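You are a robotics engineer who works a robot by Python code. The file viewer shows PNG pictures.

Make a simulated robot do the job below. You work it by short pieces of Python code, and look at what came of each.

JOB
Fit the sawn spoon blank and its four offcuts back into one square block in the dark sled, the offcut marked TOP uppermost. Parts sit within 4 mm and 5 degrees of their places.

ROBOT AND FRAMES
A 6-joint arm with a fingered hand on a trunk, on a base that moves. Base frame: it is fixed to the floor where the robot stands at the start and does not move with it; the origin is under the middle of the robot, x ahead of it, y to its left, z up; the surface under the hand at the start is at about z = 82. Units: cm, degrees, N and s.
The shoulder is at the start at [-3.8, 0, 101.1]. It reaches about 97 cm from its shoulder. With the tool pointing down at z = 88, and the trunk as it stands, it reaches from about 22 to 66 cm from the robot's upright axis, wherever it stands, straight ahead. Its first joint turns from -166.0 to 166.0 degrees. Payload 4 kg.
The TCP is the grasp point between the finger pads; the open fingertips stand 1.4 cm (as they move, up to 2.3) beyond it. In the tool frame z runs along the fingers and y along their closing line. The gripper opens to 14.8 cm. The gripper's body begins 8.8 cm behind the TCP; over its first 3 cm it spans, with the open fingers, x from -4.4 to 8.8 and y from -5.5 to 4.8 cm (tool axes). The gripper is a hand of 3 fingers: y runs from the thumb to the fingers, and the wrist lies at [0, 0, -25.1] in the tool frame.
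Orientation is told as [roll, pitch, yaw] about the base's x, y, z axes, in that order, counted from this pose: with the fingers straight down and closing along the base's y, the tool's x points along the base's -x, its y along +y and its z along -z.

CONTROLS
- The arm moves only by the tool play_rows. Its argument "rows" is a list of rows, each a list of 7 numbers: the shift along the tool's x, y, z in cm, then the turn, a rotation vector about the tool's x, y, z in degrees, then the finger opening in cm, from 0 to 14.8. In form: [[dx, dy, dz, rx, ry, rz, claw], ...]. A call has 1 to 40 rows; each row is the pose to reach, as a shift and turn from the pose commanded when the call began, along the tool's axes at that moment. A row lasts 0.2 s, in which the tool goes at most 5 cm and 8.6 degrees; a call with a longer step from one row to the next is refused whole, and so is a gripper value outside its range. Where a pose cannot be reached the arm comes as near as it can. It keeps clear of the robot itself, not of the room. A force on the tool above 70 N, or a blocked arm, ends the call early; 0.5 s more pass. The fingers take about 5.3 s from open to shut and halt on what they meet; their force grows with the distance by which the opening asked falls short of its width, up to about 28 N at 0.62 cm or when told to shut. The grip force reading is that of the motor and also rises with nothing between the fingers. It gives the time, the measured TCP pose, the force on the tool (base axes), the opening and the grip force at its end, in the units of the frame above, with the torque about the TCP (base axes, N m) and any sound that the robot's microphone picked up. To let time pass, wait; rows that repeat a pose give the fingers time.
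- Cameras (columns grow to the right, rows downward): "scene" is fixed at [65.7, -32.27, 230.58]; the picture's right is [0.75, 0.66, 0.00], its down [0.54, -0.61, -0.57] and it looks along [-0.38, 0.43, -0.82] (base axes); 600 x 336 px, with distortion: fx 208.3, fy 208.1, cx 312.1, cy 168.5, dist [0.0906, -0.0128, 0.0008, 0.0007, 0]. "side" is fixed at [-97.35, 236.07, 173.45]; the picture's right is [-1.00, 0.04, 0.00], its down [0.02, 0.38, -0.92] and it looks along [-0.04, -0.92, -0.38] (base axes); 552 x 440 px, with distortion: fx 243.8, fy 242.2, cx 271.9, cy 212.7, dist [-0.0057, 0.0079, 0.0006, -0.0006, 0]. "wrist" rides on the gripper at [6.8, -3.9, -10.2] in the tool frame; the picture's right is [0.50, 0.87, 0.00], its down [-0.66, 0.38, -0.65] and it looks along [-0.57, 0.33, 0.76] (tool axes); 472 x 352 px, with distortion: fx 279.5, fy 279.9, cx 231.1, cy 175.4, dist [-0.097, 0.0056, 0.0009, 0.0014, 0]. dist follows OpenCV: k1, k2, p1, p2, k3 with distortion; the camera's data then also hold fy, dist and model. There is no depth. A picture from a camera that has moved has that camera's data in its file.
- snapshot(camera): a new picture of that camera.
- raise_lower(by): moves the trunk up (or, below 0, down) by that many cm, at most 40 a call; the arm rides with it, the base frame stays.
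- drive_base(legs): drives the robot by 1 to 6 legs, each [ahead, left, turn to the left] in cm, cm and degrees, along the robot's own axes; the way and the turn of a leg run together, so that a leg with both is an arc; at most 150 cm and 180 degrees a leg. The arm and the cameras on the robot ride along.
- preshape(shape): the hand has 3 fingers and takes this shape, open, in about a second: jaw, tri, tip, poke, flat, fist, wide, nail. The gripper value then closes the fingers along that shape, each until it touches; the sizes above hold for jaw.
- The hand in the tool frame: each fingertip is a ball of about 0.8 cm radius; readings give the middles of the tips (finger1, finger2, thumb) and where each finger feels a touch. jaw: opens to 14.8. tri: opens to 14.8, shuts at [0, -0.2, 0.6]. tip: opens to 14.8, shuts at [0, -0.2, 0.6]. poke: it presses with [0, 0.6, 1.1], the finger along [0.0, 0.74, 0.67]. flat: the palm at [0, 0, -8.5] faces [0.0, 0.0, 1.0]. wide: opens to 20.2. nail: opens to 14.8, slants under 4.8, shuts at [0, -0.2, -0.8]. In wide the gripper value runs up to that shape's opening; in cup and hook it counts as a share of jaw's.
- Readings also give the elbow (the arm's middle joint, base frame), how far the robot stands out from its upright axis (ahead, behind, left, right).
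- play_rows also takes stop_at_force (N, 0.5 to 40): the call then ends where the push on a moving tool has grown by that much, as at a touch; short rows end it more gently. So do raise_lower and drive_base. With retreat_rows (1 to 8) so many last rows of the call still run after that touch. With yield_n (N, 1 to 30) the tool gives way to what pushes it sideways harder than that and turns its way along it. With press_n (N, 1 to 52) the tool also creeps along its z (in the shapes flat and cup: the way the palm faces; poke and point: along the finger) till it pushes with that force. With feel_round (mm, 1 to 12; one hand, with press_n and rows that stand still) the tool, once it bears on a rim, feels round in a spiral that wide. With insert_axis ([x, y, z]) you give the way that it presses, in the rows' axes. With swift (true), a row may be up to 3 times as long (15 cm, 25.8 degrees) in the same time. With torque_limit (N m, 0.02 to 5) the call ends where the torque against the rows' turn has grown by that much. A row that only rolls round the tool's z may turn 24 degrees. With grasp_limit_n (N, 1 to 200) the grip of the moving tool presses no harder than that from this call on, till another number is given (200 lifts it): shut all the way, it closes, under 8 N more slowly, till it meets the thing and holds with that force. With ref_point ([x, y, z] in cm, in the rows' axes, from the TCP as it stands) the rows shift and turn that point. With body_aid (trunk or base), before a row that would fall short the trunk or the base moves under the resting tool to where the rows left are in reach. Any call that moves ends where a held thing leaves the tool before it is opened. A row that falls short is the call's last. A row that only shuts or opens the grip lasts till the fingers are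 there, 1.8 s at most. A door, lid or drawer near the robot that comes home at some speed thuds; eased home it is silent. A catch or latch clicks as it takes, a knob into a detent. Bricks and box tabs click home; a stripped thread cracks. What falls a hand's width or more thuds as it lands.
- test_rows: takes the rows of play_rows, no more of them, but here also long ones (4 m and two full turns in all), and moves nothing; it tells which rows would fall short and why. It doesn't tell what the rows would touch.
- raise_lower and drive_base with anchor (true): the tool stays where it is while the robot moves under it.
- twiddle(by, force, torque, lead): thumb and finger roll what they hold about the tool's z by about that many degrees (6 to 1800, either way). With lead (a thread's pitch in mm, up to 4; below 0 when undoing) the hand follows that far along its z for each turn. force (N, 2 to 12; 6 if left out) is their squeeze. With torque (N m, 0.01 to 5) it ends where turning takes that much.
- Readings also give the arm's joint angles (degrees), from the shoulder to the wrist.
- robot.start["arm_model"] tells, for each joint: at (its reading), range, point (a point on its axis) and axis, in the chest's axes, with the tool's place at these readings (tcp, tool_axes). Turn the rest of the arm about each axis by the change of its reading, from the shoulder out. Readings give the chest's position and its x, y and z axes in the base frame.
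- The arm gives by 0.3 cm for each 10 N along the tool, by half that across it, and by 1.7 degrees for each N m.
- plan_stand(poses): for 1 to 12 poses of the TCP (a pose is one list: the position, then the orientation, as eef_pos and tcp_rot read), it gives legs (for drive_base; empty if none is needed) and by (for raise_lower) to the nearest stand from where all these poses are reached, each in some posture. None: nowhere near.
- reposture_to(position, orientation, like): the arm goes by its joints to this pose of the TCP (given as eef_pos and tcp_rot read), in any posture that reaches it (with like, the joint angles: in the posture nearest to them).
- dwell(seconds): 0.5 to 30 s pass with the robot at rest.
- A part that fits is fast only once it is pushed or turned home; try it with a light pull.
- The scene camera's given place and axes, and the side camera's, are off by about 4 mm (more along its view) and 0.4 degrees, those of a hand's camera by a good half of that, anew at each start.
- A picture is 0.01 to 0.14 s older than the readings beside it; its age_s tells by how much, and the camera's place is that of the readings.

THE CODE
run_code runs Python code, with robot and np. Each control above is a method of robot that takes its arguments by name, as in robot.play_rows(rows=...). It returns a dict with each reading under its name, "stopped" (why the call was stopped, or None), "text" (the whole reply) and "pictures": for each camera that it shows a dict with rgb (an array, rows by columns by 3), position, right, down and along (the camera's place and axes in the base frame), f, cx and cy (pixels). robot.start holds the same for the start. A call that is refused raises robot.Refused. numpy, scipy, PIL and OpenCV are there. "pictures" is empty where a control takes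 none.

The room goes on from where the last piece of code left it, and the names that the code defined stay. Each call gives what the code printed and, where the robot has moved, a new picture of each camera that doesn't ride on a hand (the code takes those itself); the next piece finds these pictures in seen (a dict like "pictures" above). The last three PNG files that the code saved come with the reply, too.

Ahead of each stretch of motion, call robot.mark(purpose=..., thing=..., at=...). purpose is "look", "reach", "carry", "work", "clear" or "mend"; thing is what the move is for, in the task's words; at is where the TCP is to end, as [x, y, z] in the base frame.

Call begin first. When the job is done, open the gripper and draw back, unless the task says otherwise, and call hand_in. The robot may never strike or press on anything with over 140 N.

Request:
begin()

```text
The code runs in /workdir/runs/start0.
t: 0.0
eef_pos: [33.8, 7.26, 108.87]
tcp_rot: [0.0, 0.1, 0.0]
contact_force: [0.8, 0.6, 0.2]
ft_torque: [0.01, -0.01, 0.01]
grip_width: 14.78
gripper_force: 0.1
shape: jaw
fingertips: [[7.08, 4.11, 0.54], [-7.06, 4.13, 0.62], [0.05, -8.15, 0.6]]
joint angles: [-13.2, -10.8, 0.0, 103.9, -2.6, 76.1, -76.4]
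elbow: [0.1, -0.57, 138.53]
trunk travel left (down, up): [-16.1, 15.6]
robot x, y, heading: [-0.03, -0.06, -0.0]
stands out: [42.1, 31.5, 35.2, 26.0]
chest position: [-6.78, -0.02, 101.84]
chest axes: [[0.9814, 0.0, -0.1922], [0.0, 1.0, 0.0], [0.1922, 0.0, 0.9814]]
at 0 s; pictures: scene, side
```

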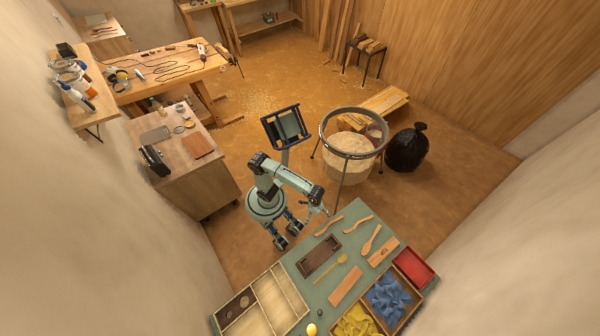

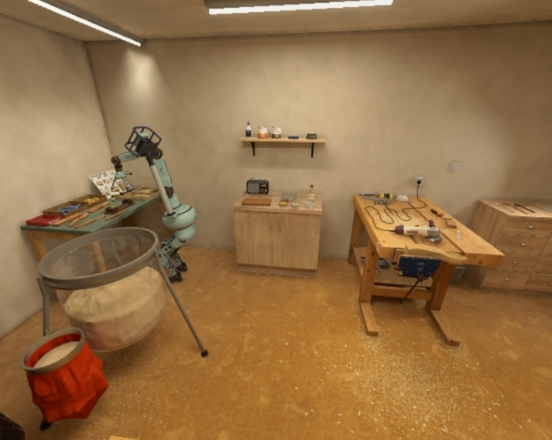

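```python
from PIL import Image
import cv2
print(robot.start.keys())
print(robot.start['arm_model'])
s=robot.snapshot(camera='scene'); w=robot.snapshot(camera='wrist')
print(w['text'])
P=w['pictures']['wrist']; print({k:v for k,v in P.items() if k!='rgb'})
S=s['pictures']['scene']; print({k:v for k,v in S.items() if k!='rgb'})
Image.fromarray(S['rgb']).crop((270,180,450,336)).resize((1260,1092),Image.BICUBIC).save('a.png')
Image.fromarray(P['rgb']).resize((1416,1056),Image.BICUBIC).save('b.png')
```

```text
dict_keys(['stopped', 'text', 't', 'eef_pos', 'tcp_rot', 'contact_force', 'ft_torque', 'grip_width', 'gripper_force', 'shape', 'fingertips', 'joint angles', 'elbow', 'trunk travel left (down, up)', 'robot x, y, heading', 'stands out', 'chest position', 'chest axes', 'pictures', 'arm_model'])
{'at': [-13.21, -10.79, 0.0, 103.92, -2.59, 76.1, -76.41], 'range': [[-164.0, 164.0], [-84.0, 118.0], [0.0, 0.0], [2.0, 147.0], [-164.0, 164.0], [-115.0, 115.0], [-172.0, 172.0]], 'point': [[3.0, 0.0, -16.75], [3.0, 0.0, 0.0], [0.95, -0.48, 11.03], [-0.19, -0.75, 37.49], [10.76, 1.82, 40.68], [33.61, 7.19, 39.4], [34.95, 7.19, 32.53]], 'axis': [[0.0, 0.0, -1.0], [-0.2286, 0.9735, 0.0], [0.0, 0.0, 0.0], [-0.2286, 0.9735, 0.0], [0.9721, 0.2282, -0.0545], [-0.2307, 0.972, -0.0452], [0.1921, 0.0, -0.9814]], 'slides': [False, False, False, False, False, False, False], 'tcp': [38.43, 7.19, 14.8], 'tool_axes': [[-0.9814, -0.0001, -0.1921], [-0.0001, 1.0, 0.0], [0.1921, 0.0, -0.9814]]}
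taken
{'position': array([ 26.99,   3.12, 119.02]), 'right': array([-5.00e-01,  8.66e-01, -7.00e-04]), 'down': array([0.6546, 0.3785, 0.6544]), 'along': array([ 0.567 ,  0.3268, -0.7562]), 'f': 279.5, 'cx': 231.1, 'cy': 175.4, 'fy': 279.9, 'dist': array([-0.097 ,  0.0056,  0.0009,  0.0014,  0.    ]), 'model': 'radial', 'age_s': 0.024}
{'position': array([ 65.7 , -32.27, 230.58]), 'right': array([0.7475, 0.6642, 0.    ]), 'down': array([ 0.5447, -0.613 , -0.5723]), 'along': array([-0.3801,  0.4278, -0.82  ]), 'f': 208.3, 'cx': 312.1, 'cy': 168.5, 'fy': 208.1, 'dist': array([ 0.0906, -0.0128,  0.0008,  0.0007,  0.    ]), 'model': 'radial', 'age_s': 0.038}
at 0 s; pictures: a.png, b.png
```

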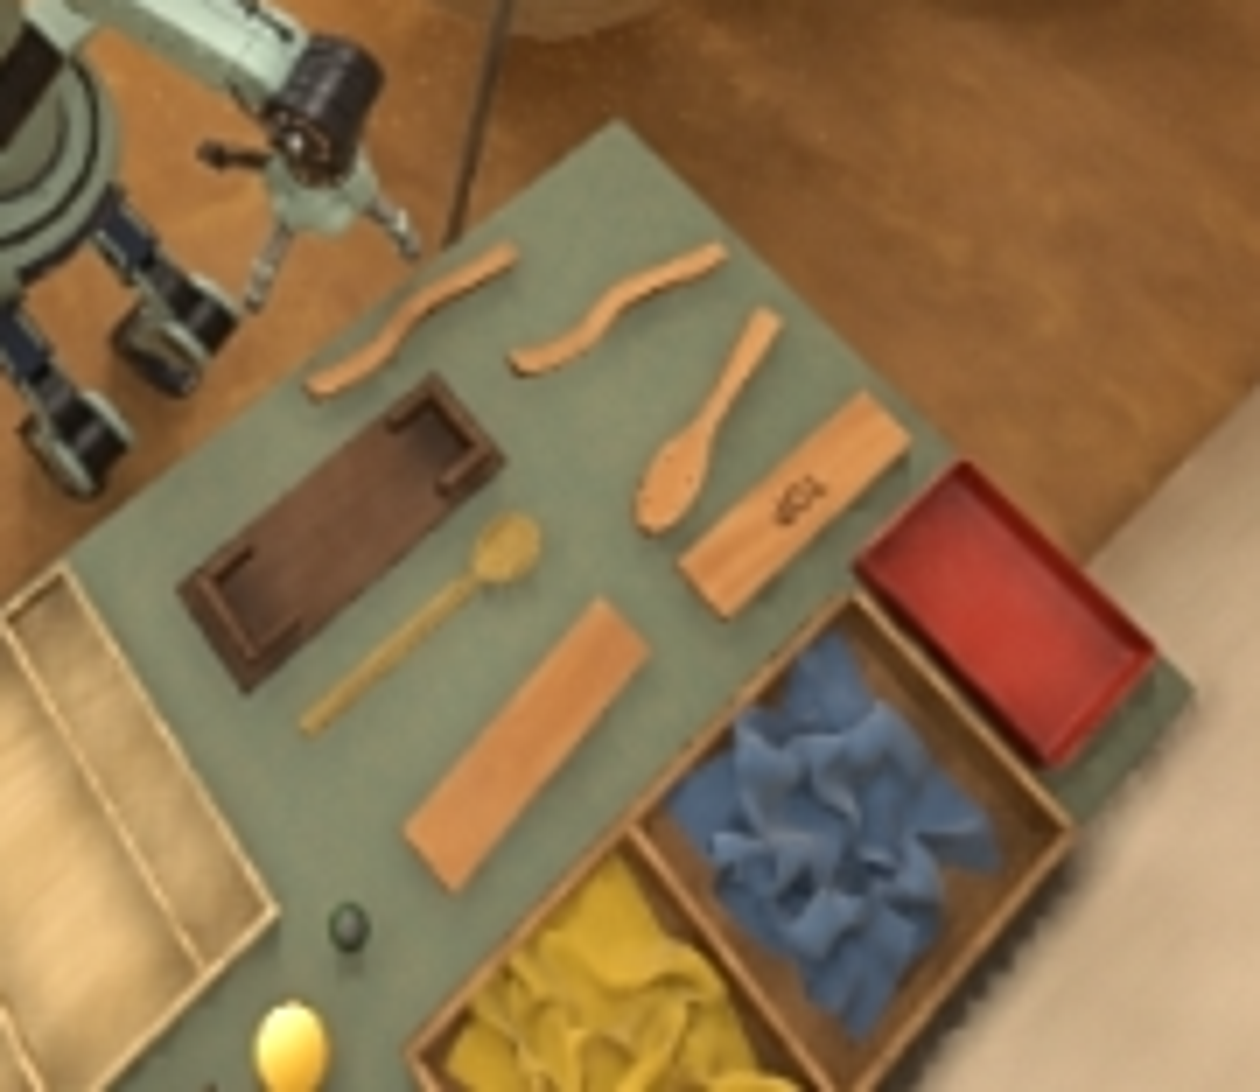

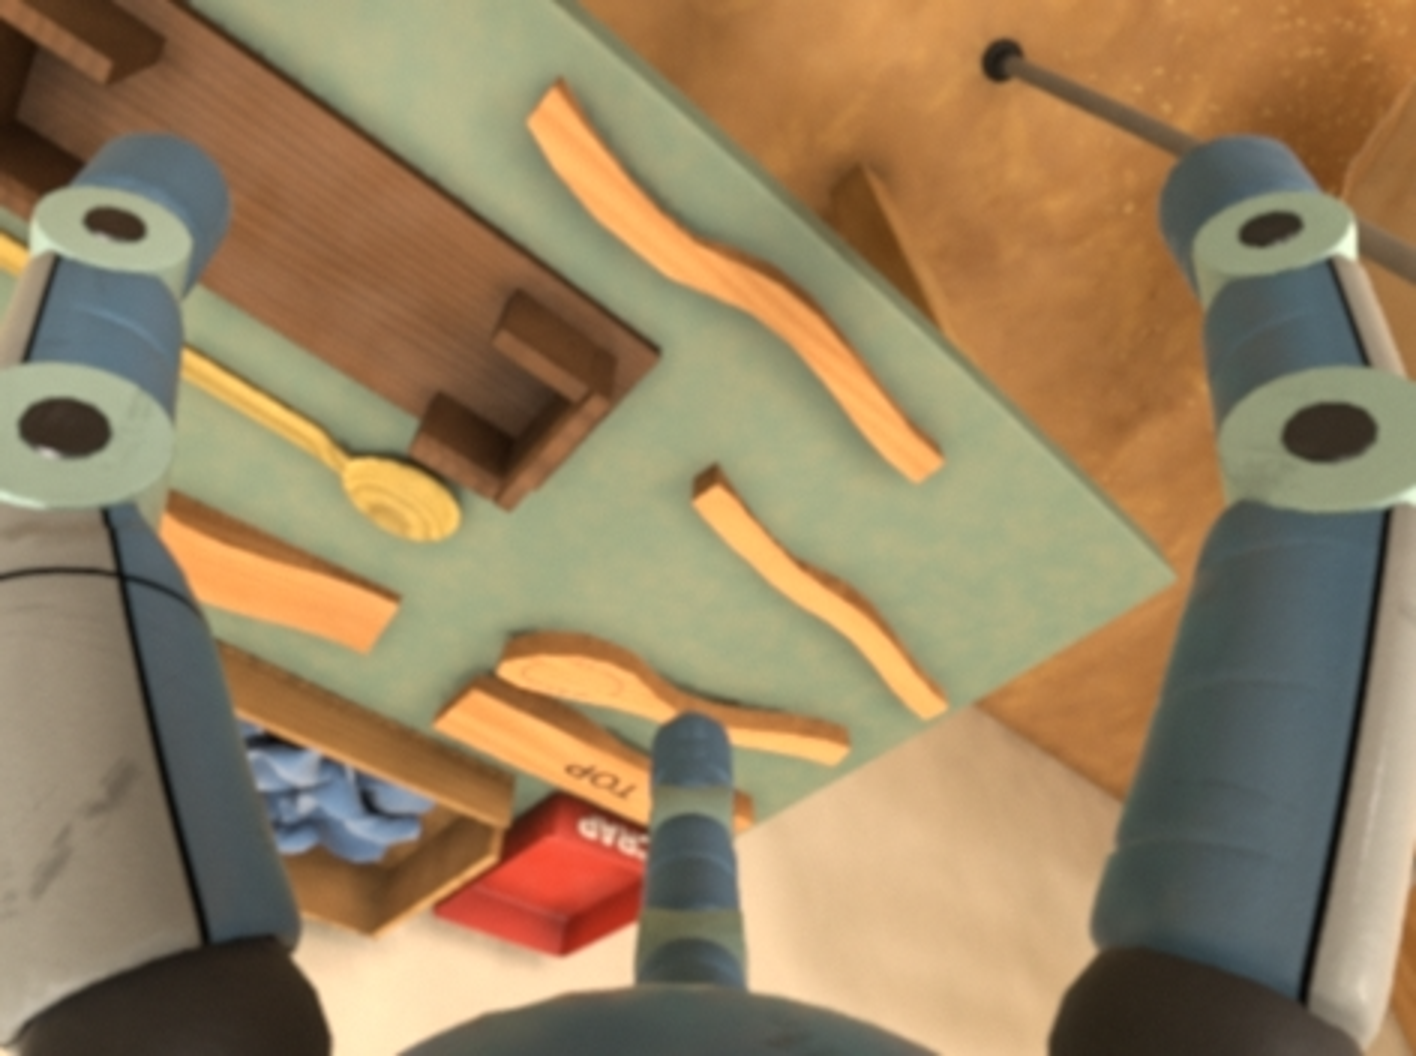

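```python
from scipy.spatial.transform import Rotation as Rot
import pickle
def snap(cam='wrist',n=6):
    ps=[robot.snapshot(camera=cam)['pictures'][cam] for _ in range(n)]
    P=dict(ps[-1]); P['rgb']=np.mean([p['rgb'].astype(np.float32) for p in ps],0)
    return P
def Kof(P): return np.array([[P['f'],0,P['cx']],[0,P['fy'],P['cy']],[0,0,1.]])
def Rof(P):
    R=np.array([P['right'],P['down'],P['along']],float)
    u,_,vt=np.linalg.svd(R); return u@vt
def proj(P,X):
    X=np.asarray(X,float); sh=X.shape[:-1]
    c=(X.reshape(-1,3)-P['position'])@Rof(P).T
    z=np.maximum(c[:,2],1e-3)
    x=c[:,0]/z;y=c[:,1]/z;k1,k2,p1,p2,k3=P['dist']
    r2=x*x+y*y; bad=(r2>4)|(c[:,2]<0.1); r2=np.minimum(r2,4)
    f=1+k1*r2+k2*r2*r2
    u=P['f']*(x*f+2*p1*x*y+p2*(r2+2*x*x))+P['cx']
    v=P['fy']*(y*f+p1*(r2+2*y*y)+2*p2*x*y)+P['cy']
    u[bad]=-1e4;v[bad]=-1e4
    return np.stack([u,v],-1).reshape(sh+(2,))
def ray(P,uv):
    uv=np.asarray(uv,float).reshape(-1,1,2)
    n=cv2.undistortPointsIter(uv,Kof(P),np.array(P['dist'],float),None,None,(3,50,1e-9)).reshape(-1,2)
    d=np.c_[n,np.ones(len(n))]@Rof(P)
    return d/np.linalg.norm(d,axis=1,keepdims=True)
def onz(P,uv,z):
    d=ray(P,uv); t=(np.asarray(z)-P['position'][2])/d[:,2]
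    return P['position']+d*t[:,None]
def ortho(P,z,x0,x1,y0,y1,s=20,grid=5):
    # picture: up=+x, left=+y
    xs=x1-(np.arange(int((x1-x0)*s))+.5)/s; ys=y1-(np.arange(int((y1-y0)*s))+.5)/s
    X,Y=np.meshgrid(xs,ys,indexing='ij')
    uv=proj(P,np.stack([X,Y,np.full_like(X,z)],-1)).astype(np.float32)
    im=np.clip(cv2.remap(P['rgb'].astype(np.float32),uv[...,0],uv[...,1],cv2.INTER_CUBIC),0,255).astype(np.uint8).copy()
    if grid:
        o=im.copy()
        for x in np.arange(np.ceil(x0/grid)*grid,x1,grid):
            r=int((x1-x)*s); cv2.line(o,(0,r),(im.shape[1],r),(255,255,255),1); cv2.putText(im,'%g'%x,(2,r-2),0,.45,(255,255,0),1);cv2.putText(o,'%g'%x,(2,r-2),0,.45,(255,255,0),1)
        for y in np.arange(np.ceil(y0/grid)*grid,y1,grid):
            c=int((y1-y)*s); cv2.line(o,(c,0),(c,im.shape[0]),(255,255,255),1); cv2.putText(im,'%g'%y,(c+2,12),0,.45,(255,255,0),1);cv2.putText(o,'%g'%y,(c+2,12),0,.45,(255,255,0),1)
        im=cv2.addWeighted(im,.7,o,.3,0)
    return im
def save(im,n): Image.fromarray(np.clip(im,0,255).astype(np.uint8)).save(n)
def zoom(P,u0,v0,u1,v1,k=6,tick=10,gamma=1):
    M=np.array([[k,0,-u0*k],[0,k,-v0*k]],float)   # out = k*(uv-u0)
    im=cv2.warpAffine(P['rgb'].astype(np.float32),M,(int((u1-u0)*k),int((v1-v0)*k)),flags=cv2.INTER_CUBIC)
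    im=(255*(np.clip(im,0,255)/255)**gamma).astype(np.uint8).copy()
    if tick:
        for u in range(int(np.ceil(u0/tick)*tick),u1,tick):
            cv2.line(im,(int((u-u0)*k),0),(int((u-u0)*k),6),(255,255,255),1); cv2.putText(im,str(u),(int((u-u0)*k)-10,18),0,.38,(255,255,255),1)
        for v in range(int(np.ceil(v0/tick)*tick),v1,tick):
            cv2.line(im,(0,int((v-v0)*k)),(6,int((v-v0)*k)),(255,255,255),1); cv2.putText(im,str(v),(8,int((v-v0)*k)+4),0,.38,(255,255,255),1)
    return im
S0=snap('scene',10); W0=snap('wrist',10); D0=snap('side',10)
save(ortho(S0,83,20,85,-30,50,15),'a.png'); save(ortho(W0,82,20,85,-30,50,15),'b.png'); save(zoom(D0,15,160,175,250,8),'c.png')
```

```text
at 0 s; pictures: a.png, b.png, c.png
```

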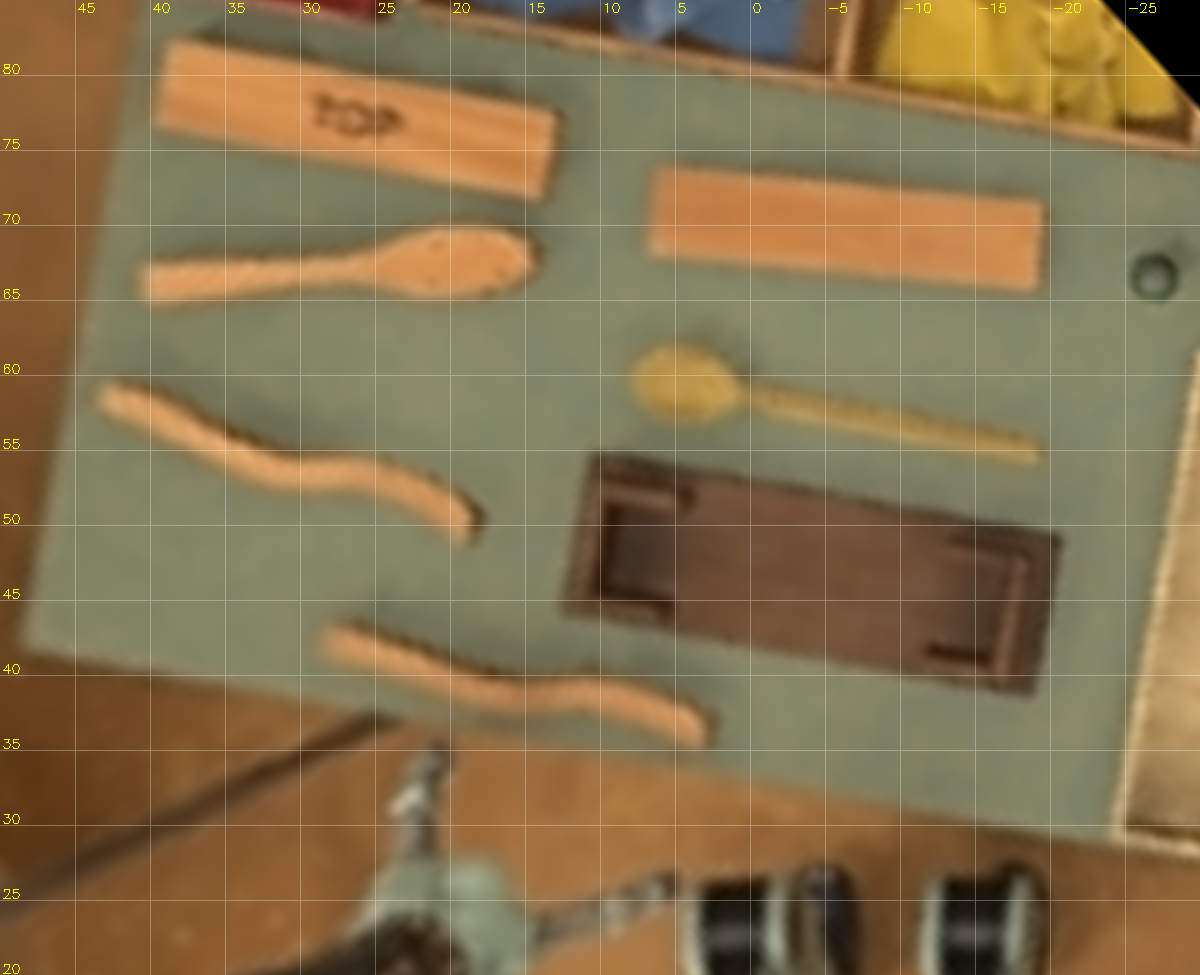

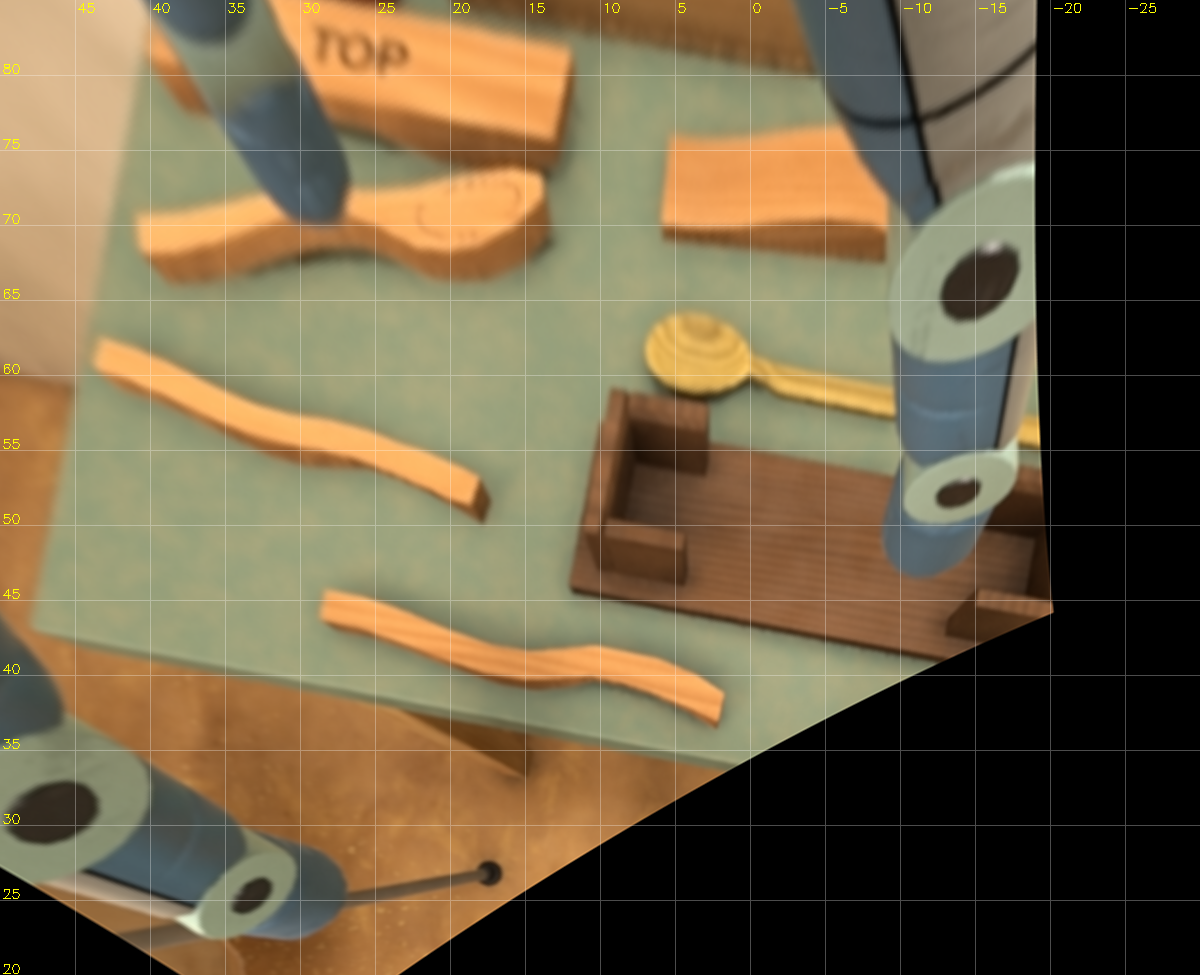

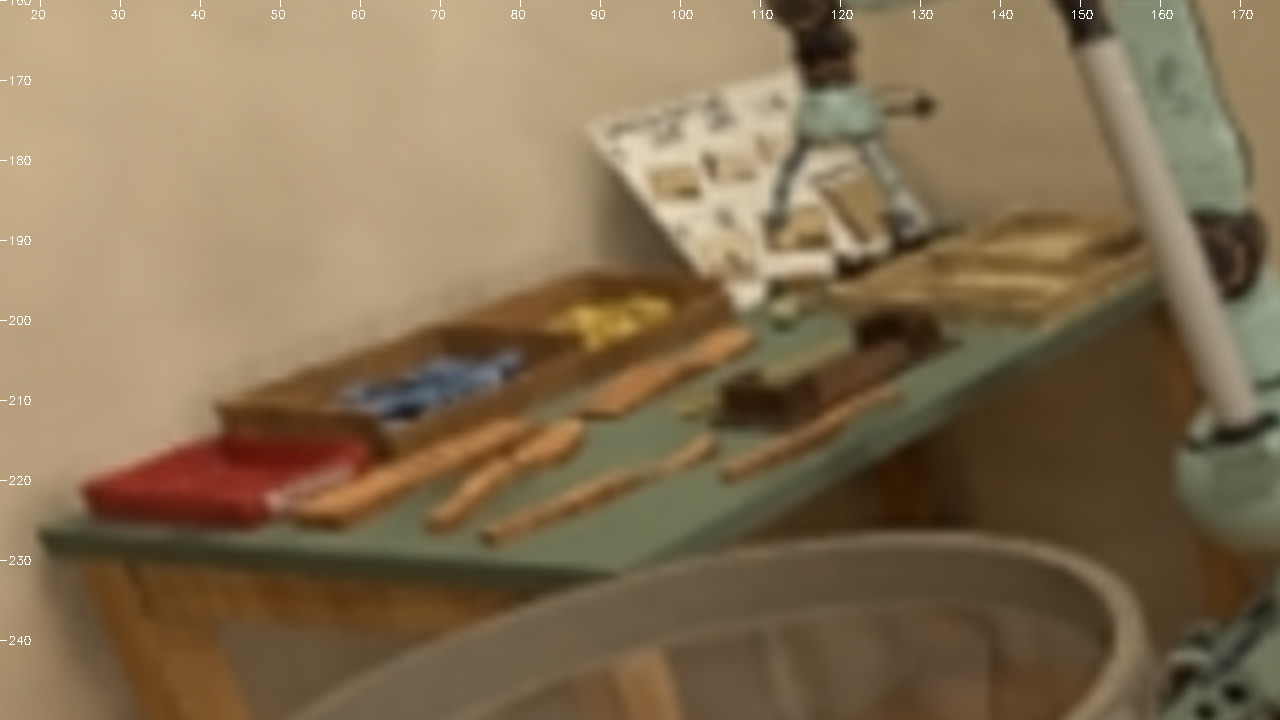

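```python
save(zoom(W0,165,15,325,170,8),'a.png'); save(zoom(W0,135,145,325,285,8),'b.png'); save(zoom(W0,0,0,230,230,6,gamma=.8),'c.png')
```

```text
at 0 s; pictures: a.png, b.png, c.png
```

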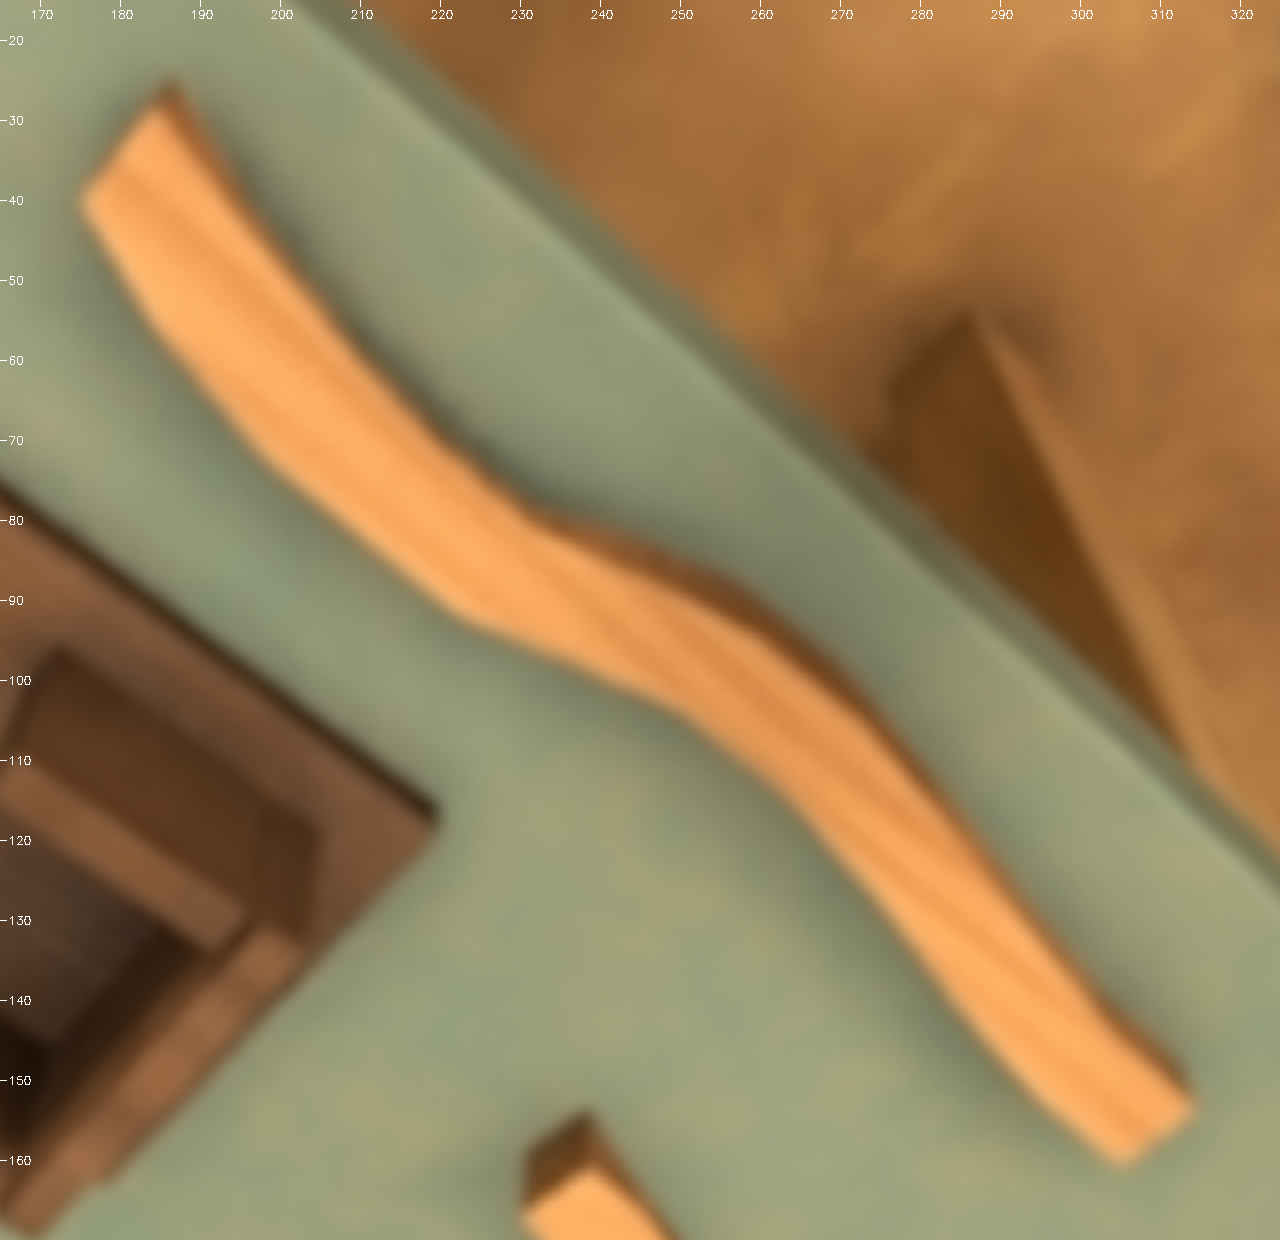

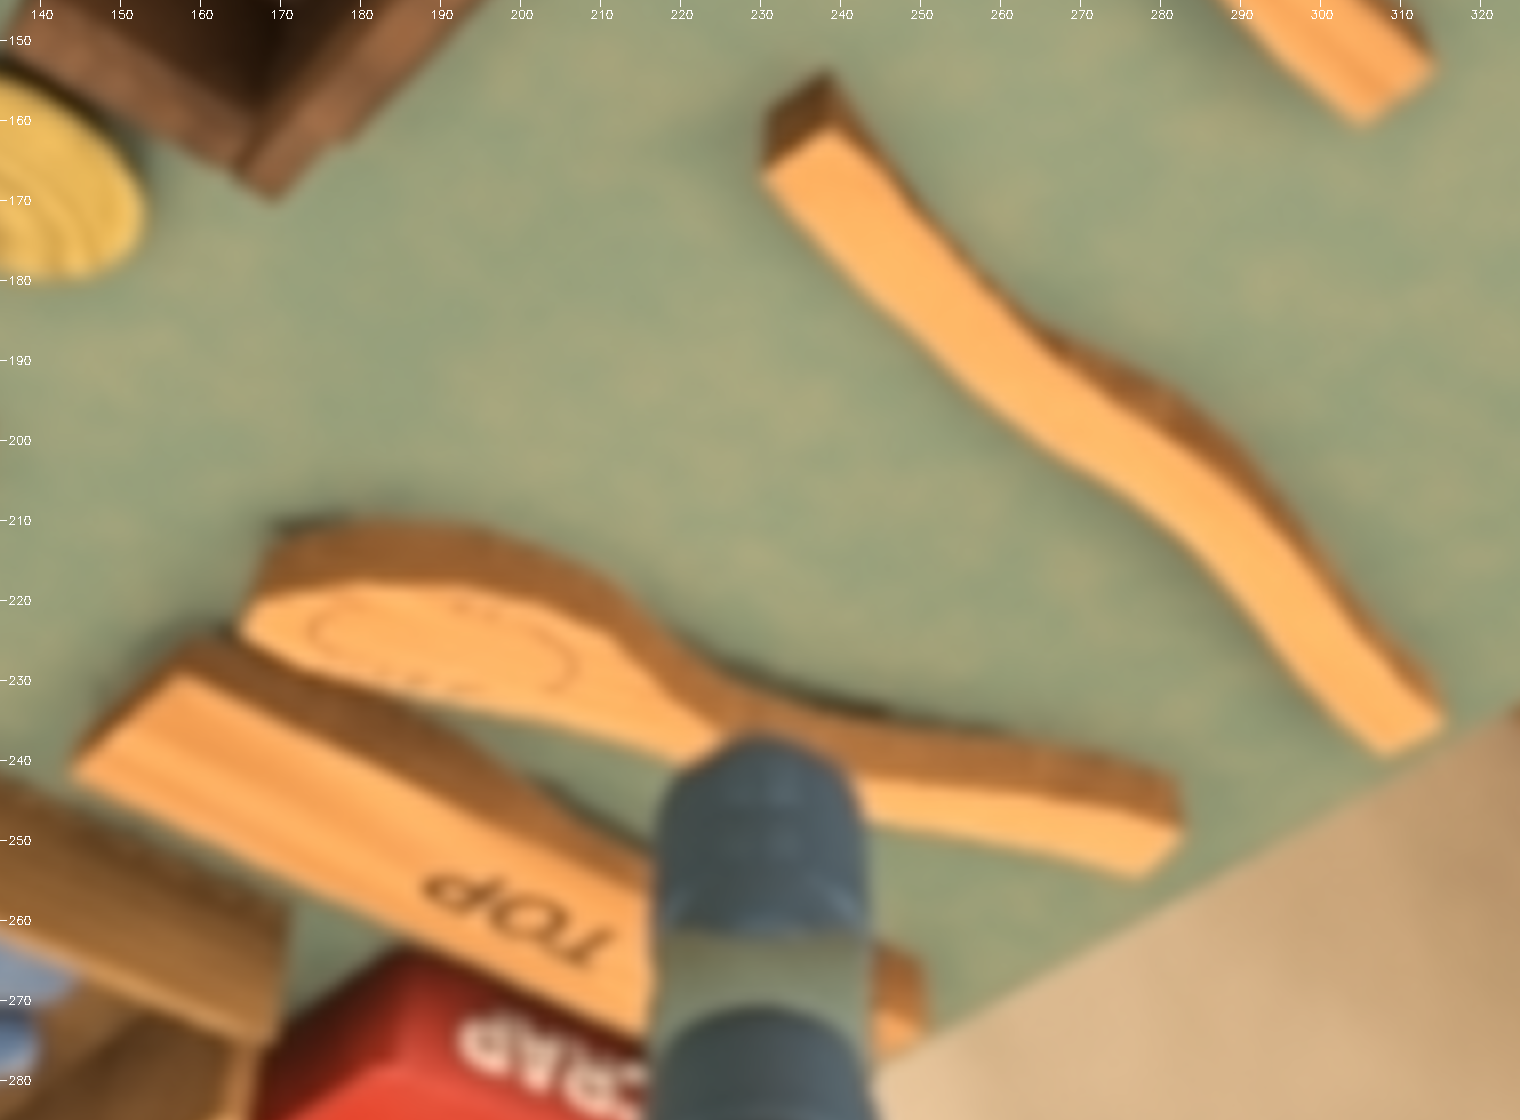

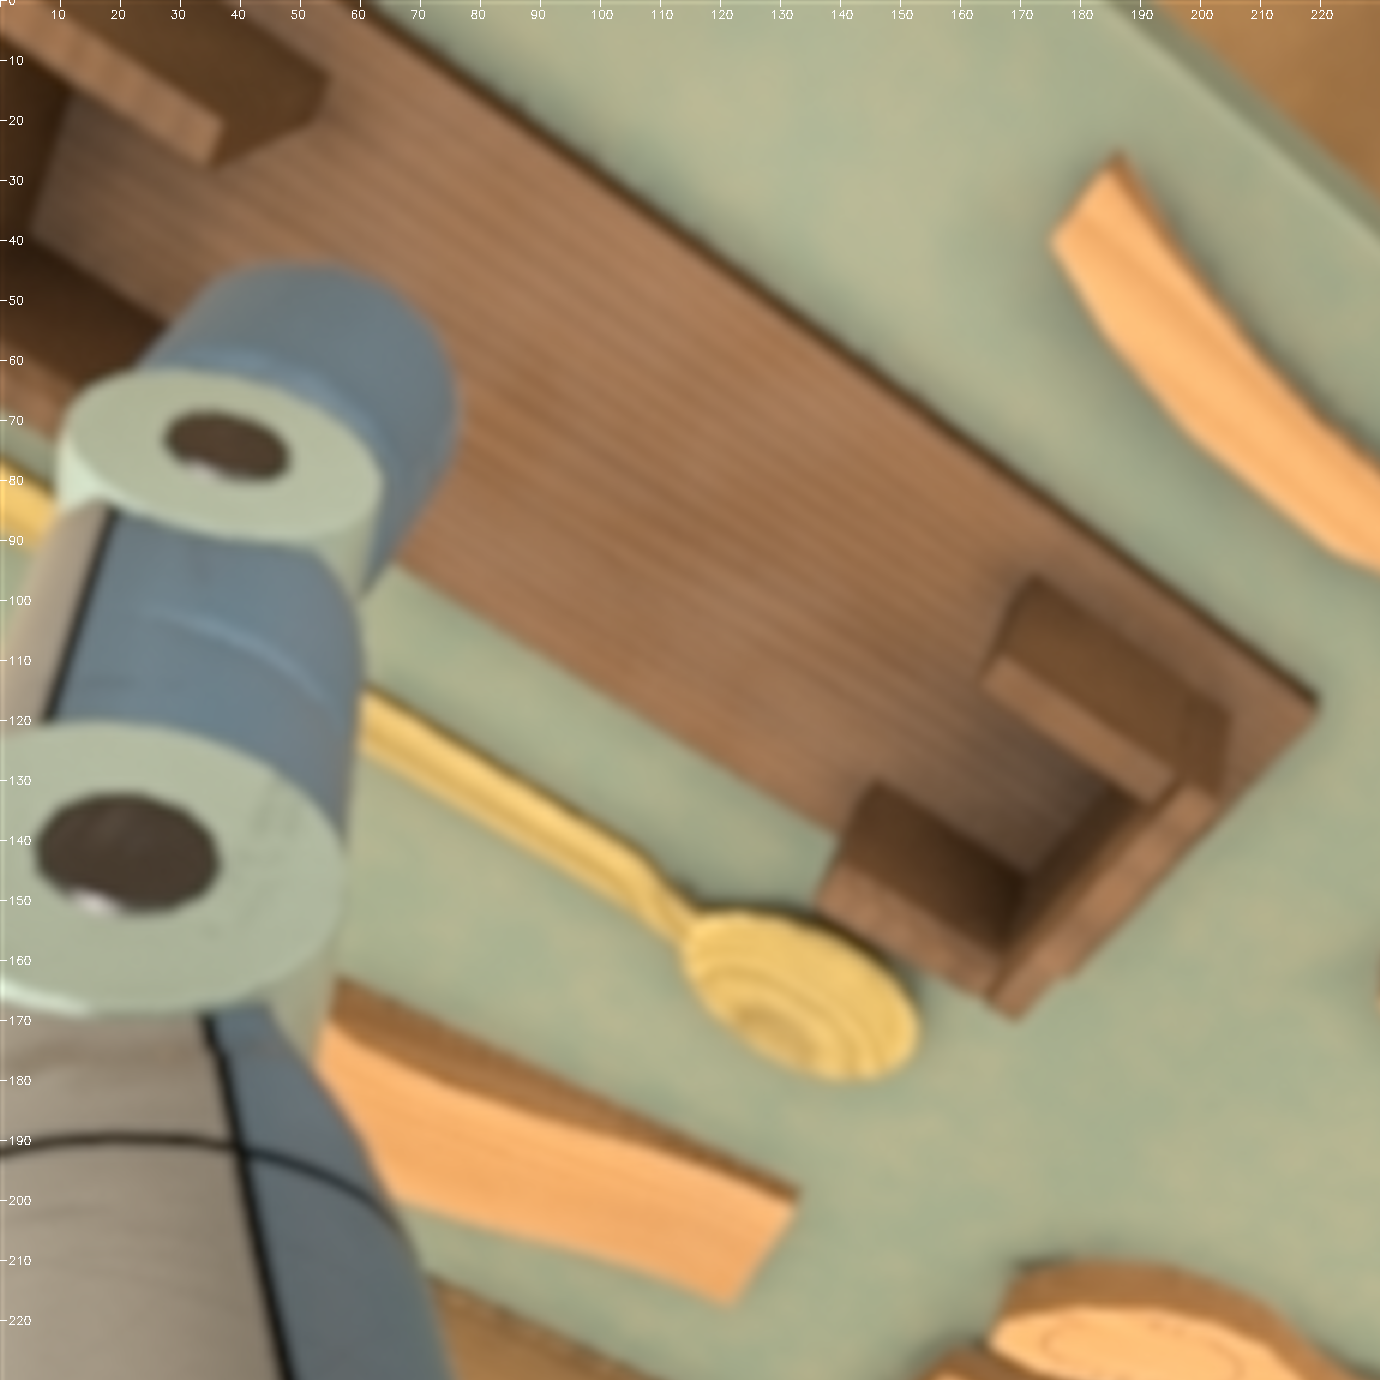

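```python
R0=np.diag([-1.,1,-1])
def Rrpy(r): return Rot.from_euler('xyz',r,degrees=True).as_matrix()@R0
def rpyR(R): return Rot.from_matrix(R@R0.T).as_euler('xyz',degrees=True)
def Rz(a): return Rot.from_euler('z',a,degrees=True).as_matrix()
def Ry(a): return Rot.from_euler('y',a,degrees=True).as_matrix()
def Rx(a): return Rot.from_euler('x',a,degrees=True).as_matrix()
AM=robot.start['arm_model']
def fk_chest(q):
    R=np.eye(3);t=np.zeros(3);pts=[]
    for i in range(7):
        a=np.array(AM['axis'][i]);p=np.array(AM['point'][i])
        pts.append(R@p+t)
        if np.linalg.norm(a)<.5: continue
        Ri=Rot.from_rotvec(a/np.linalg.norm(a)*np.radians(q[i]-AM['at'][i])).as_matrix()
        t=t+R@(p-Ri@p); R=R@Ri
    return R@np.array(AM['tcp'])+t, R@np.array(AM['tool_axes']).T, np.array(pts)
def chest_of(r): return np.array(r['chest position']),np.array(r['chest axes']).T
C0=chest_of(robot.start)
def fk(q,C):
    p,R,pts=fk_chest(q); return C[1]@p+C[0],C[1]@R,pts@C[1].T+C[0]
print(fk(AM['at'],C0))
from scipy.optimize import least_squares
def ik(p,R,C,q0):
    idx=[0,1,3,4,5,6]
    def f(x):
        q=np.zeros(7);q[idx]=x
        pp,RR,_=fk(q,C)
        return np.r_[pp-p,30*Rot.from_matrix(RR@R.T).as_rotvec()]
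    s=least_squares(f,np.array(q0,float)[idx],method='lm')
    q=np.zeros(7);q[idx]=s.x
    return q,np.linalg.norm(s.fun)
np.set_printoptions(precision=2,suppress=True,linewidth=160)
for nm,ps in dict(bottom=[[70,-6.5,84,0,0,-95],[70,-6.5,92,0,0,-95],[47,-4,85,0,0,-100]],top=[[77,26,84,0,0,-100],[77,26,92,0,0,-100],[47,-4,88,0,0,-100]],
    hor=[[43,-2,87.5,*rpyR(Rz(-10)@Ry(-82)@Rrpy([0,0,90]))]],hor2=[[43,-2,87.5,*rpyR(Rz(-10)@Ry(-82)@Rrpy([0,0,-90]))]]).items():
    print(nm,ps,robot.plan_stand(poses=[[float(x) for x in p] for p in ps])['text'])
save(zoom(D0,90,110,220,300,6),'a.png'); save(zoom(S0,220,90,420,290,6),'b.png')
```

```text
(array([ 33.779762,   7.17    , 108.978474]), array([[-1.00006758e+00, -9.81400000e-05, -9.81400000e-05],
       [-1.00000000e-04,  1.00000000e+00,  0.00000000e+00],
       [ 9.81400000e-05,  1.92200000e-05, -1.00006758e+00]]), array([[-7.05515000e+00, -2.00000000e-02,  8.48249500e+01],
       [-3.83580000e+00, -2.00000000e-02,  1.01263400e+02],
       [-3.72770400e+00, -5.00000000e-01,  1.12482252e+02],
       [ 2.39112000e-01, -7.70000000e-01,  1.38669204e+02],
       [ 1.15985600e+01,  1.80000000e+00,  1.39695280e+02],
       [ 3.37775340e+01,  7.17000000e+00,  1.34047318e+02],
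       [ 3.37721960e+01,  7.17000000e+00,  1.27047552e+02]]))
bottom [[70, -6.5, 84, 0, 0, -95], [70, -6.5, 92, 0, 0, -95], [47, -4, 85, 0, 0, -100]] legs: [[22.5, 0.0, 0.0]]
by: 0.0
top [[77, 26, 84, 0, 0, -100], [77, 26, 92, 0, 0, -100], [47, -4, 88, 0, 0, -100]] legs: [[30.0, 15.0, 0.0]]
by: 0.0
hor [[43, -2, 87.5, np.float64(-82.0), np.float64(-1.2722218725854067e-14), np.float64(80.0)]] legs: []
by: 10.0
hor2 [[43, -2, 87.5, np.float64(81.99999999999999), np.float64(-1.2722218725854067e-14), np.float64(-99.99999999999999)]] legs: []
by: 10.0
at 0 s; pictures: scene, side, a.png, b.png
```

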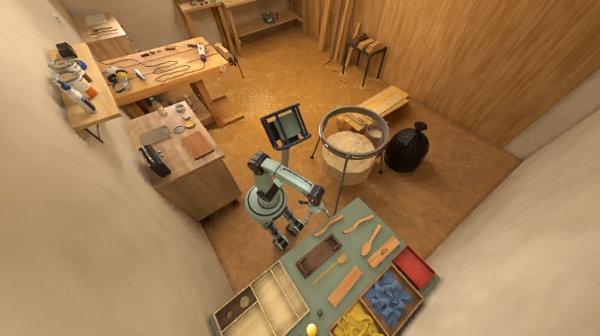

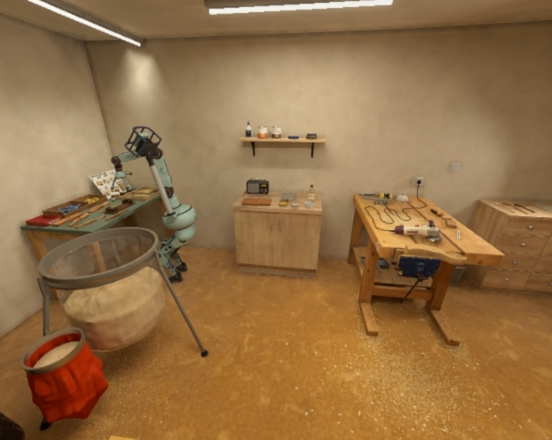

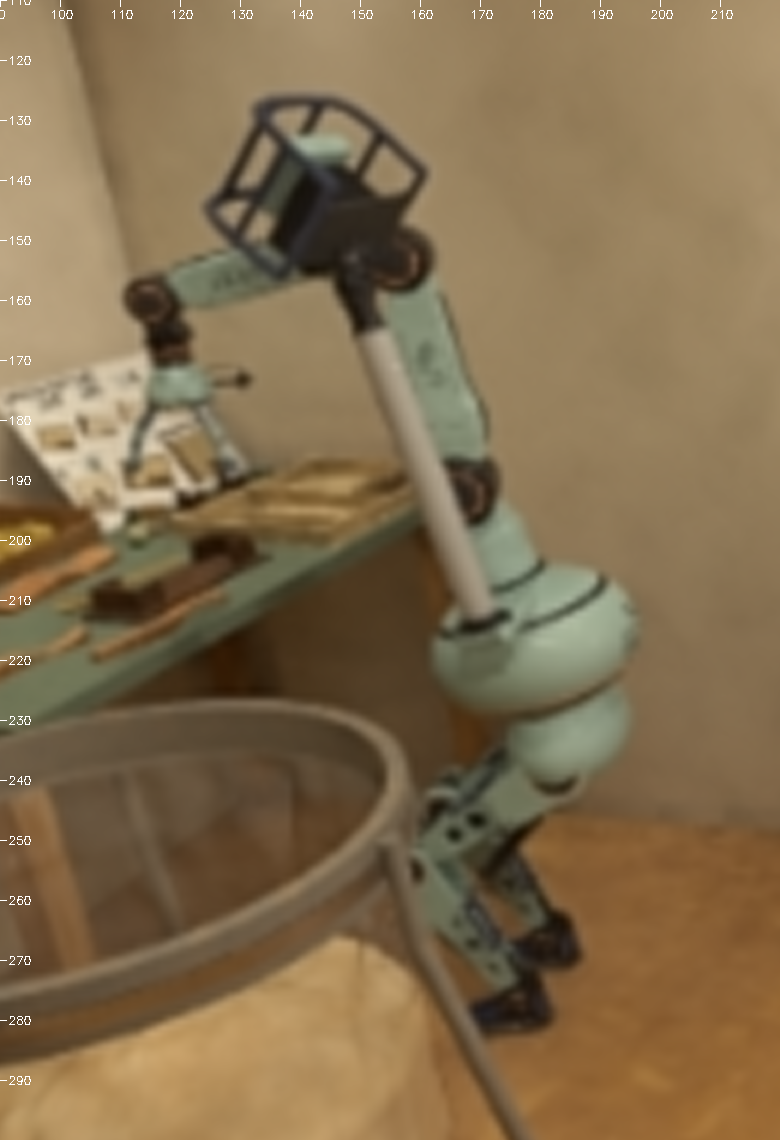

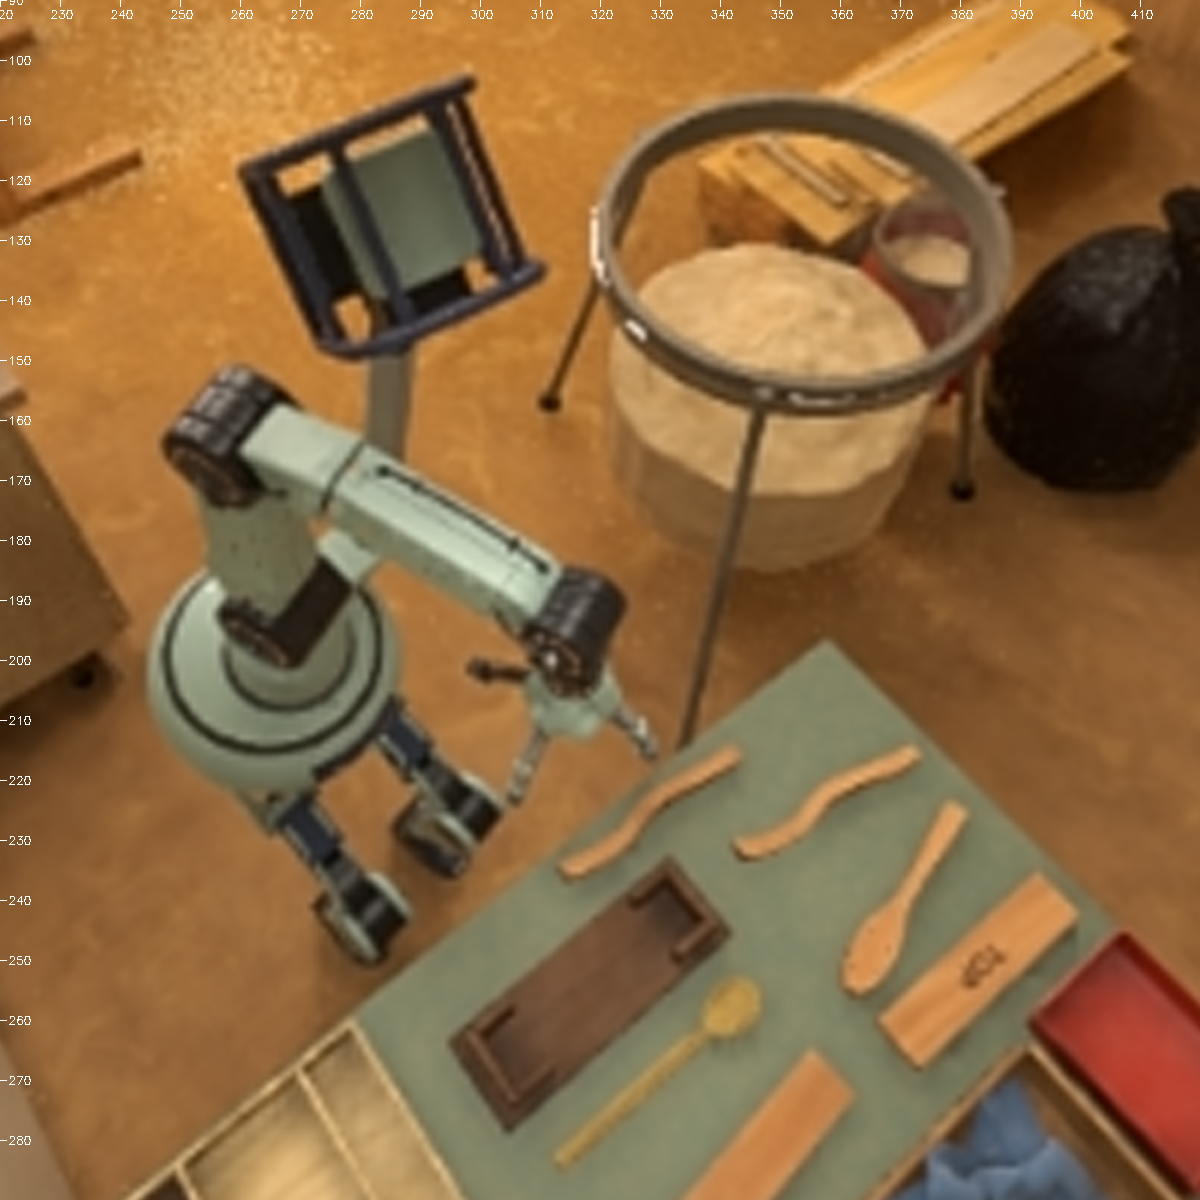

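```python
def tri(obs):
    A=np.zeros((3,3));b=np.zeros(3)
    for P,uv in obs:
        d=ray(P,uv)[0];M=np.eye(3)-np.outer(d,d);A+=M;b+=M@P['position']
    X=np.linalg.solve(A,b)
    return X,[np.round(proj(P,X)-uv,1) for P,uv in obs]
print('collector foot',onz(W0,[333.5,20],0), onz(S0,[311.5,157],0))
print('ring',[onz(S0,[[320,130],[347,157],[330,150]],z) for z in (70,90)])
print('table corner',tri([(S0,[358,197]),(W0,[391,192])]), onz(W0,[391,192],82))
print('table edge',onz(W0,[[203,15],[260,68],[320,127]],82))
print('table leg',onz(W0,[[287,55]],0))
print('body rim', [onz(S0,[[286.5,200],[280,214],[244.5,202],[266,222]],z) for z in (75,80)])
print('knees',onz(S0,[[298,228],[283,244]],35))
cur_p=np.array(robot.start['eef_pos']);cur_R=Rrpy(robot.start['tcp_rot'])
def rowof(p,R,g,p0=None,Rc=None):
    p0=cur_p if p0 is None else p0; Rc=cur_R if Rc is None else Rc
    return [*map(float,Rc.T@(np.array(p)-p0)),*map(float,Rot.from_matrix(Rc.T@R).as_rotvec(degrees=True)),float(g)]
for x in (62,64,66,68,70):
    print(x,robot.test_rows(rows=[rowof([x,-6.5,92],Rrpy([0,0,-95]),12),rowof([x,-6.5,83.5],Rrpy([0,0,-95]),12)])['text'])
for yaw in (80,-100):
  for dx in (0,8,15):
    rows=[rowof([43+dx,-2,96],Rrpy([0,0,yaw]),5)]+[rowof([43+dx-3*t/82,-2,96-8*t/82],Rz(-10)@Ry(-t)@Rrpy([0,0,yaw+10]),5) for t in (20,40,60,82)]
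    print(yaw,dx,robot.test_rows(rows=rows)['text'])
```

```text
collector foot [[26.38 48.98  0.  ]] [[-54.9  102.19   0.  ]]
ring [array([[-35.97,  94.95,  70.  ],
       [  7.6 ,  84.33,  70.  ],
       [-10.36,  80.3 ,  70.  ]]), array([[-23.31,  79.1 ,  90.  ],
       [ 14.84,  69.81,  90.  ],
       [ -0.89,  66.28,  90.  ]])]
table corner (array([42.67, 48.09, 82.22]), [array([0.1, 0.9]), array([3.9, 0.4])]) [[43.09 47.6  82.  ]]
table edge [[34.43  3.47 82.  ]
 [36.47 13.   82.  ]
 [39.37 26.04 82.  ]]
table leg [[47.1  41.52  0.  ]]
body rim [array([[ -1.17,  11.33,  75.  ],
       [  3.7 ,  -0.48,  75.  ],
       [-25.39, -12.28,  75.  ],
       [  0.39, -11.92,  75.  ]]), array([[  0.98,   9.93,  80.  ],
       [  5.69,  -1.5 ,  80.  ],
       [-22.46, -12.92,  80.  ],
       [  2.49, -12.58,  80.  ]])]
knees [[10.77  9.41 35.  ]
 [10.68 -9.98 35.  ]]
62 every row is in reach
fingertips at the last pose, as now bent (base frame): [[66.7, 0.1, 82.9], [65.5, -14.0, 82.9], [53.9, -5.9, 82.9]]
64 every row is in reach
fingertips at the last pose, as now bent (base frame): [[68.7, 0.1, 82.9], [67.5, -14.0, 82.9], [55.9, -5.9, 82.9]]
66 every row is in reach
fingertips at the last pose, as now bent (base frame): [[70.7, 0.1, 83.0], [69.5, -14.0, 83.0], [57.9, -5.9, 82.9]]
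68 would fall short: row 1, 2 (row 1: the arm is stretched; short by 1.9 cm and 5.0 degrees; another posture of the arm reaches the last pose; with body_aid the robot looks for a place from which the rows are in reach)
fingertips at the last pose, as now bent (base frame): [[72.7, 0.1, 83.0], [71.5, -14.0, 83.0], [59.9, -5.9, 82.9]]
70 would fall short: row 1, 2 (row 1: the arm is stretched; short by 4.5 cm and 10.0 degrees; the last pose is in reach with the trunk moved by 15.0 cm; with body_aid the robot looks for a place from which the rows are in reach)
fingertips at the last pose, as now bent (base frame): [[74.7, 0.1, 83.0], [73.5, -14.0, 83.0], [61.9, -5.9, 82.9]]
80 0 would fall short: row 3, 4, 5 (row 3: the arm can't take that pose from this posture; short by 0.5 cm and 5.0 degrees; no clear posture reaches the last pose from here; it does with the base -7.1 cm ahead and -7.1 to the left; it does with the tool turned by [-4.0, 1.0, -30.0] degrees about the base axes; with body_aid the robot looks for a place from which the rows are in reach)
fingertips at the last pose, as now bent (base frame): [[38.8, -9.1, 83.9], [41.3, 4.9, 83.9], [41.7, -2.4, 96.0]]
80 8 would fall short: row 4 (row 4: the arm can't take that pose from this posture; short by 2.2 cm and 23.0 degrees; the last pose is in reach with the trunk moved by 15.0 cm; with body_aid the robot looks for a place from which the rows are in reach)
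fingertips at the last pose, as now bent (base frame): [[46.8, -9.1, 83.9], [49.3, 4.9, 83.9], [49.7, -2.4, 96.1]]
80 15 would fall short: row 4, 5 (row 4: the arm can't take that pose from this posture; short by 2.0 cm and 21.0 degrees; the last pose is in reach with the trunk moved by -10.0 cm; with body_aid the robot looks for a place from which the rows are in reach)
fingertips at the last pose, as now bent (base frame): [[53.8, -9.1, 83.9], [56.3, 4.9, 83.9], [56.7, -2.4, 96.1]]
-100 0 would fall short: row 3, 4, 5 (row 3: the arm can't take that pose from this posture; short by 0.6 cm and 5.0 degrees; no clear posture reaches the last pose from here; it does with the base -7.1 cm ahead and 7.1 to the left; it does with the tool turned by [-4.0, 1.0, -30.0] degrees about the base axes; with body_aid the robot looks for a place from which the rows are in reach)
fingertips at the last pose, as now bent (base frame): [[42.4, 4.7, 92.0], [39.9, -9.3, 92.0], [39.5, -2.0, 79.8]]
-100 8 would fall short: row 4, 5 (row 4: the arm can't take that pose from this posture; short by 2.2 cm and 23.0 degrees; another posture of the arm reaches the last pose; with body_aid the robot looks for a place from which the rows are in reach)
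fingertips at the last pose, as now bent (base frame): [[50.4, 4.7, 92.0], [47.9, -9.3, 92.0], [47.5, -2.0, 79.8]]
-100 15 would fall short: row 4, 5 (row 4: the arm can't take that pose from this posture; short by 2.0 cm and 20.0 degrees; another posture of the arm reaches the last pose; with body_aid the robot looks for a place from which the rows are in reach)
fingertips at the last pose, as now bent (base frame): [[57.4, 4.7, 92.0], [54.9, -9.3, 92.0], [54.5, -2.0, 79.8]]
at 0 s; pictures: scene, side
```

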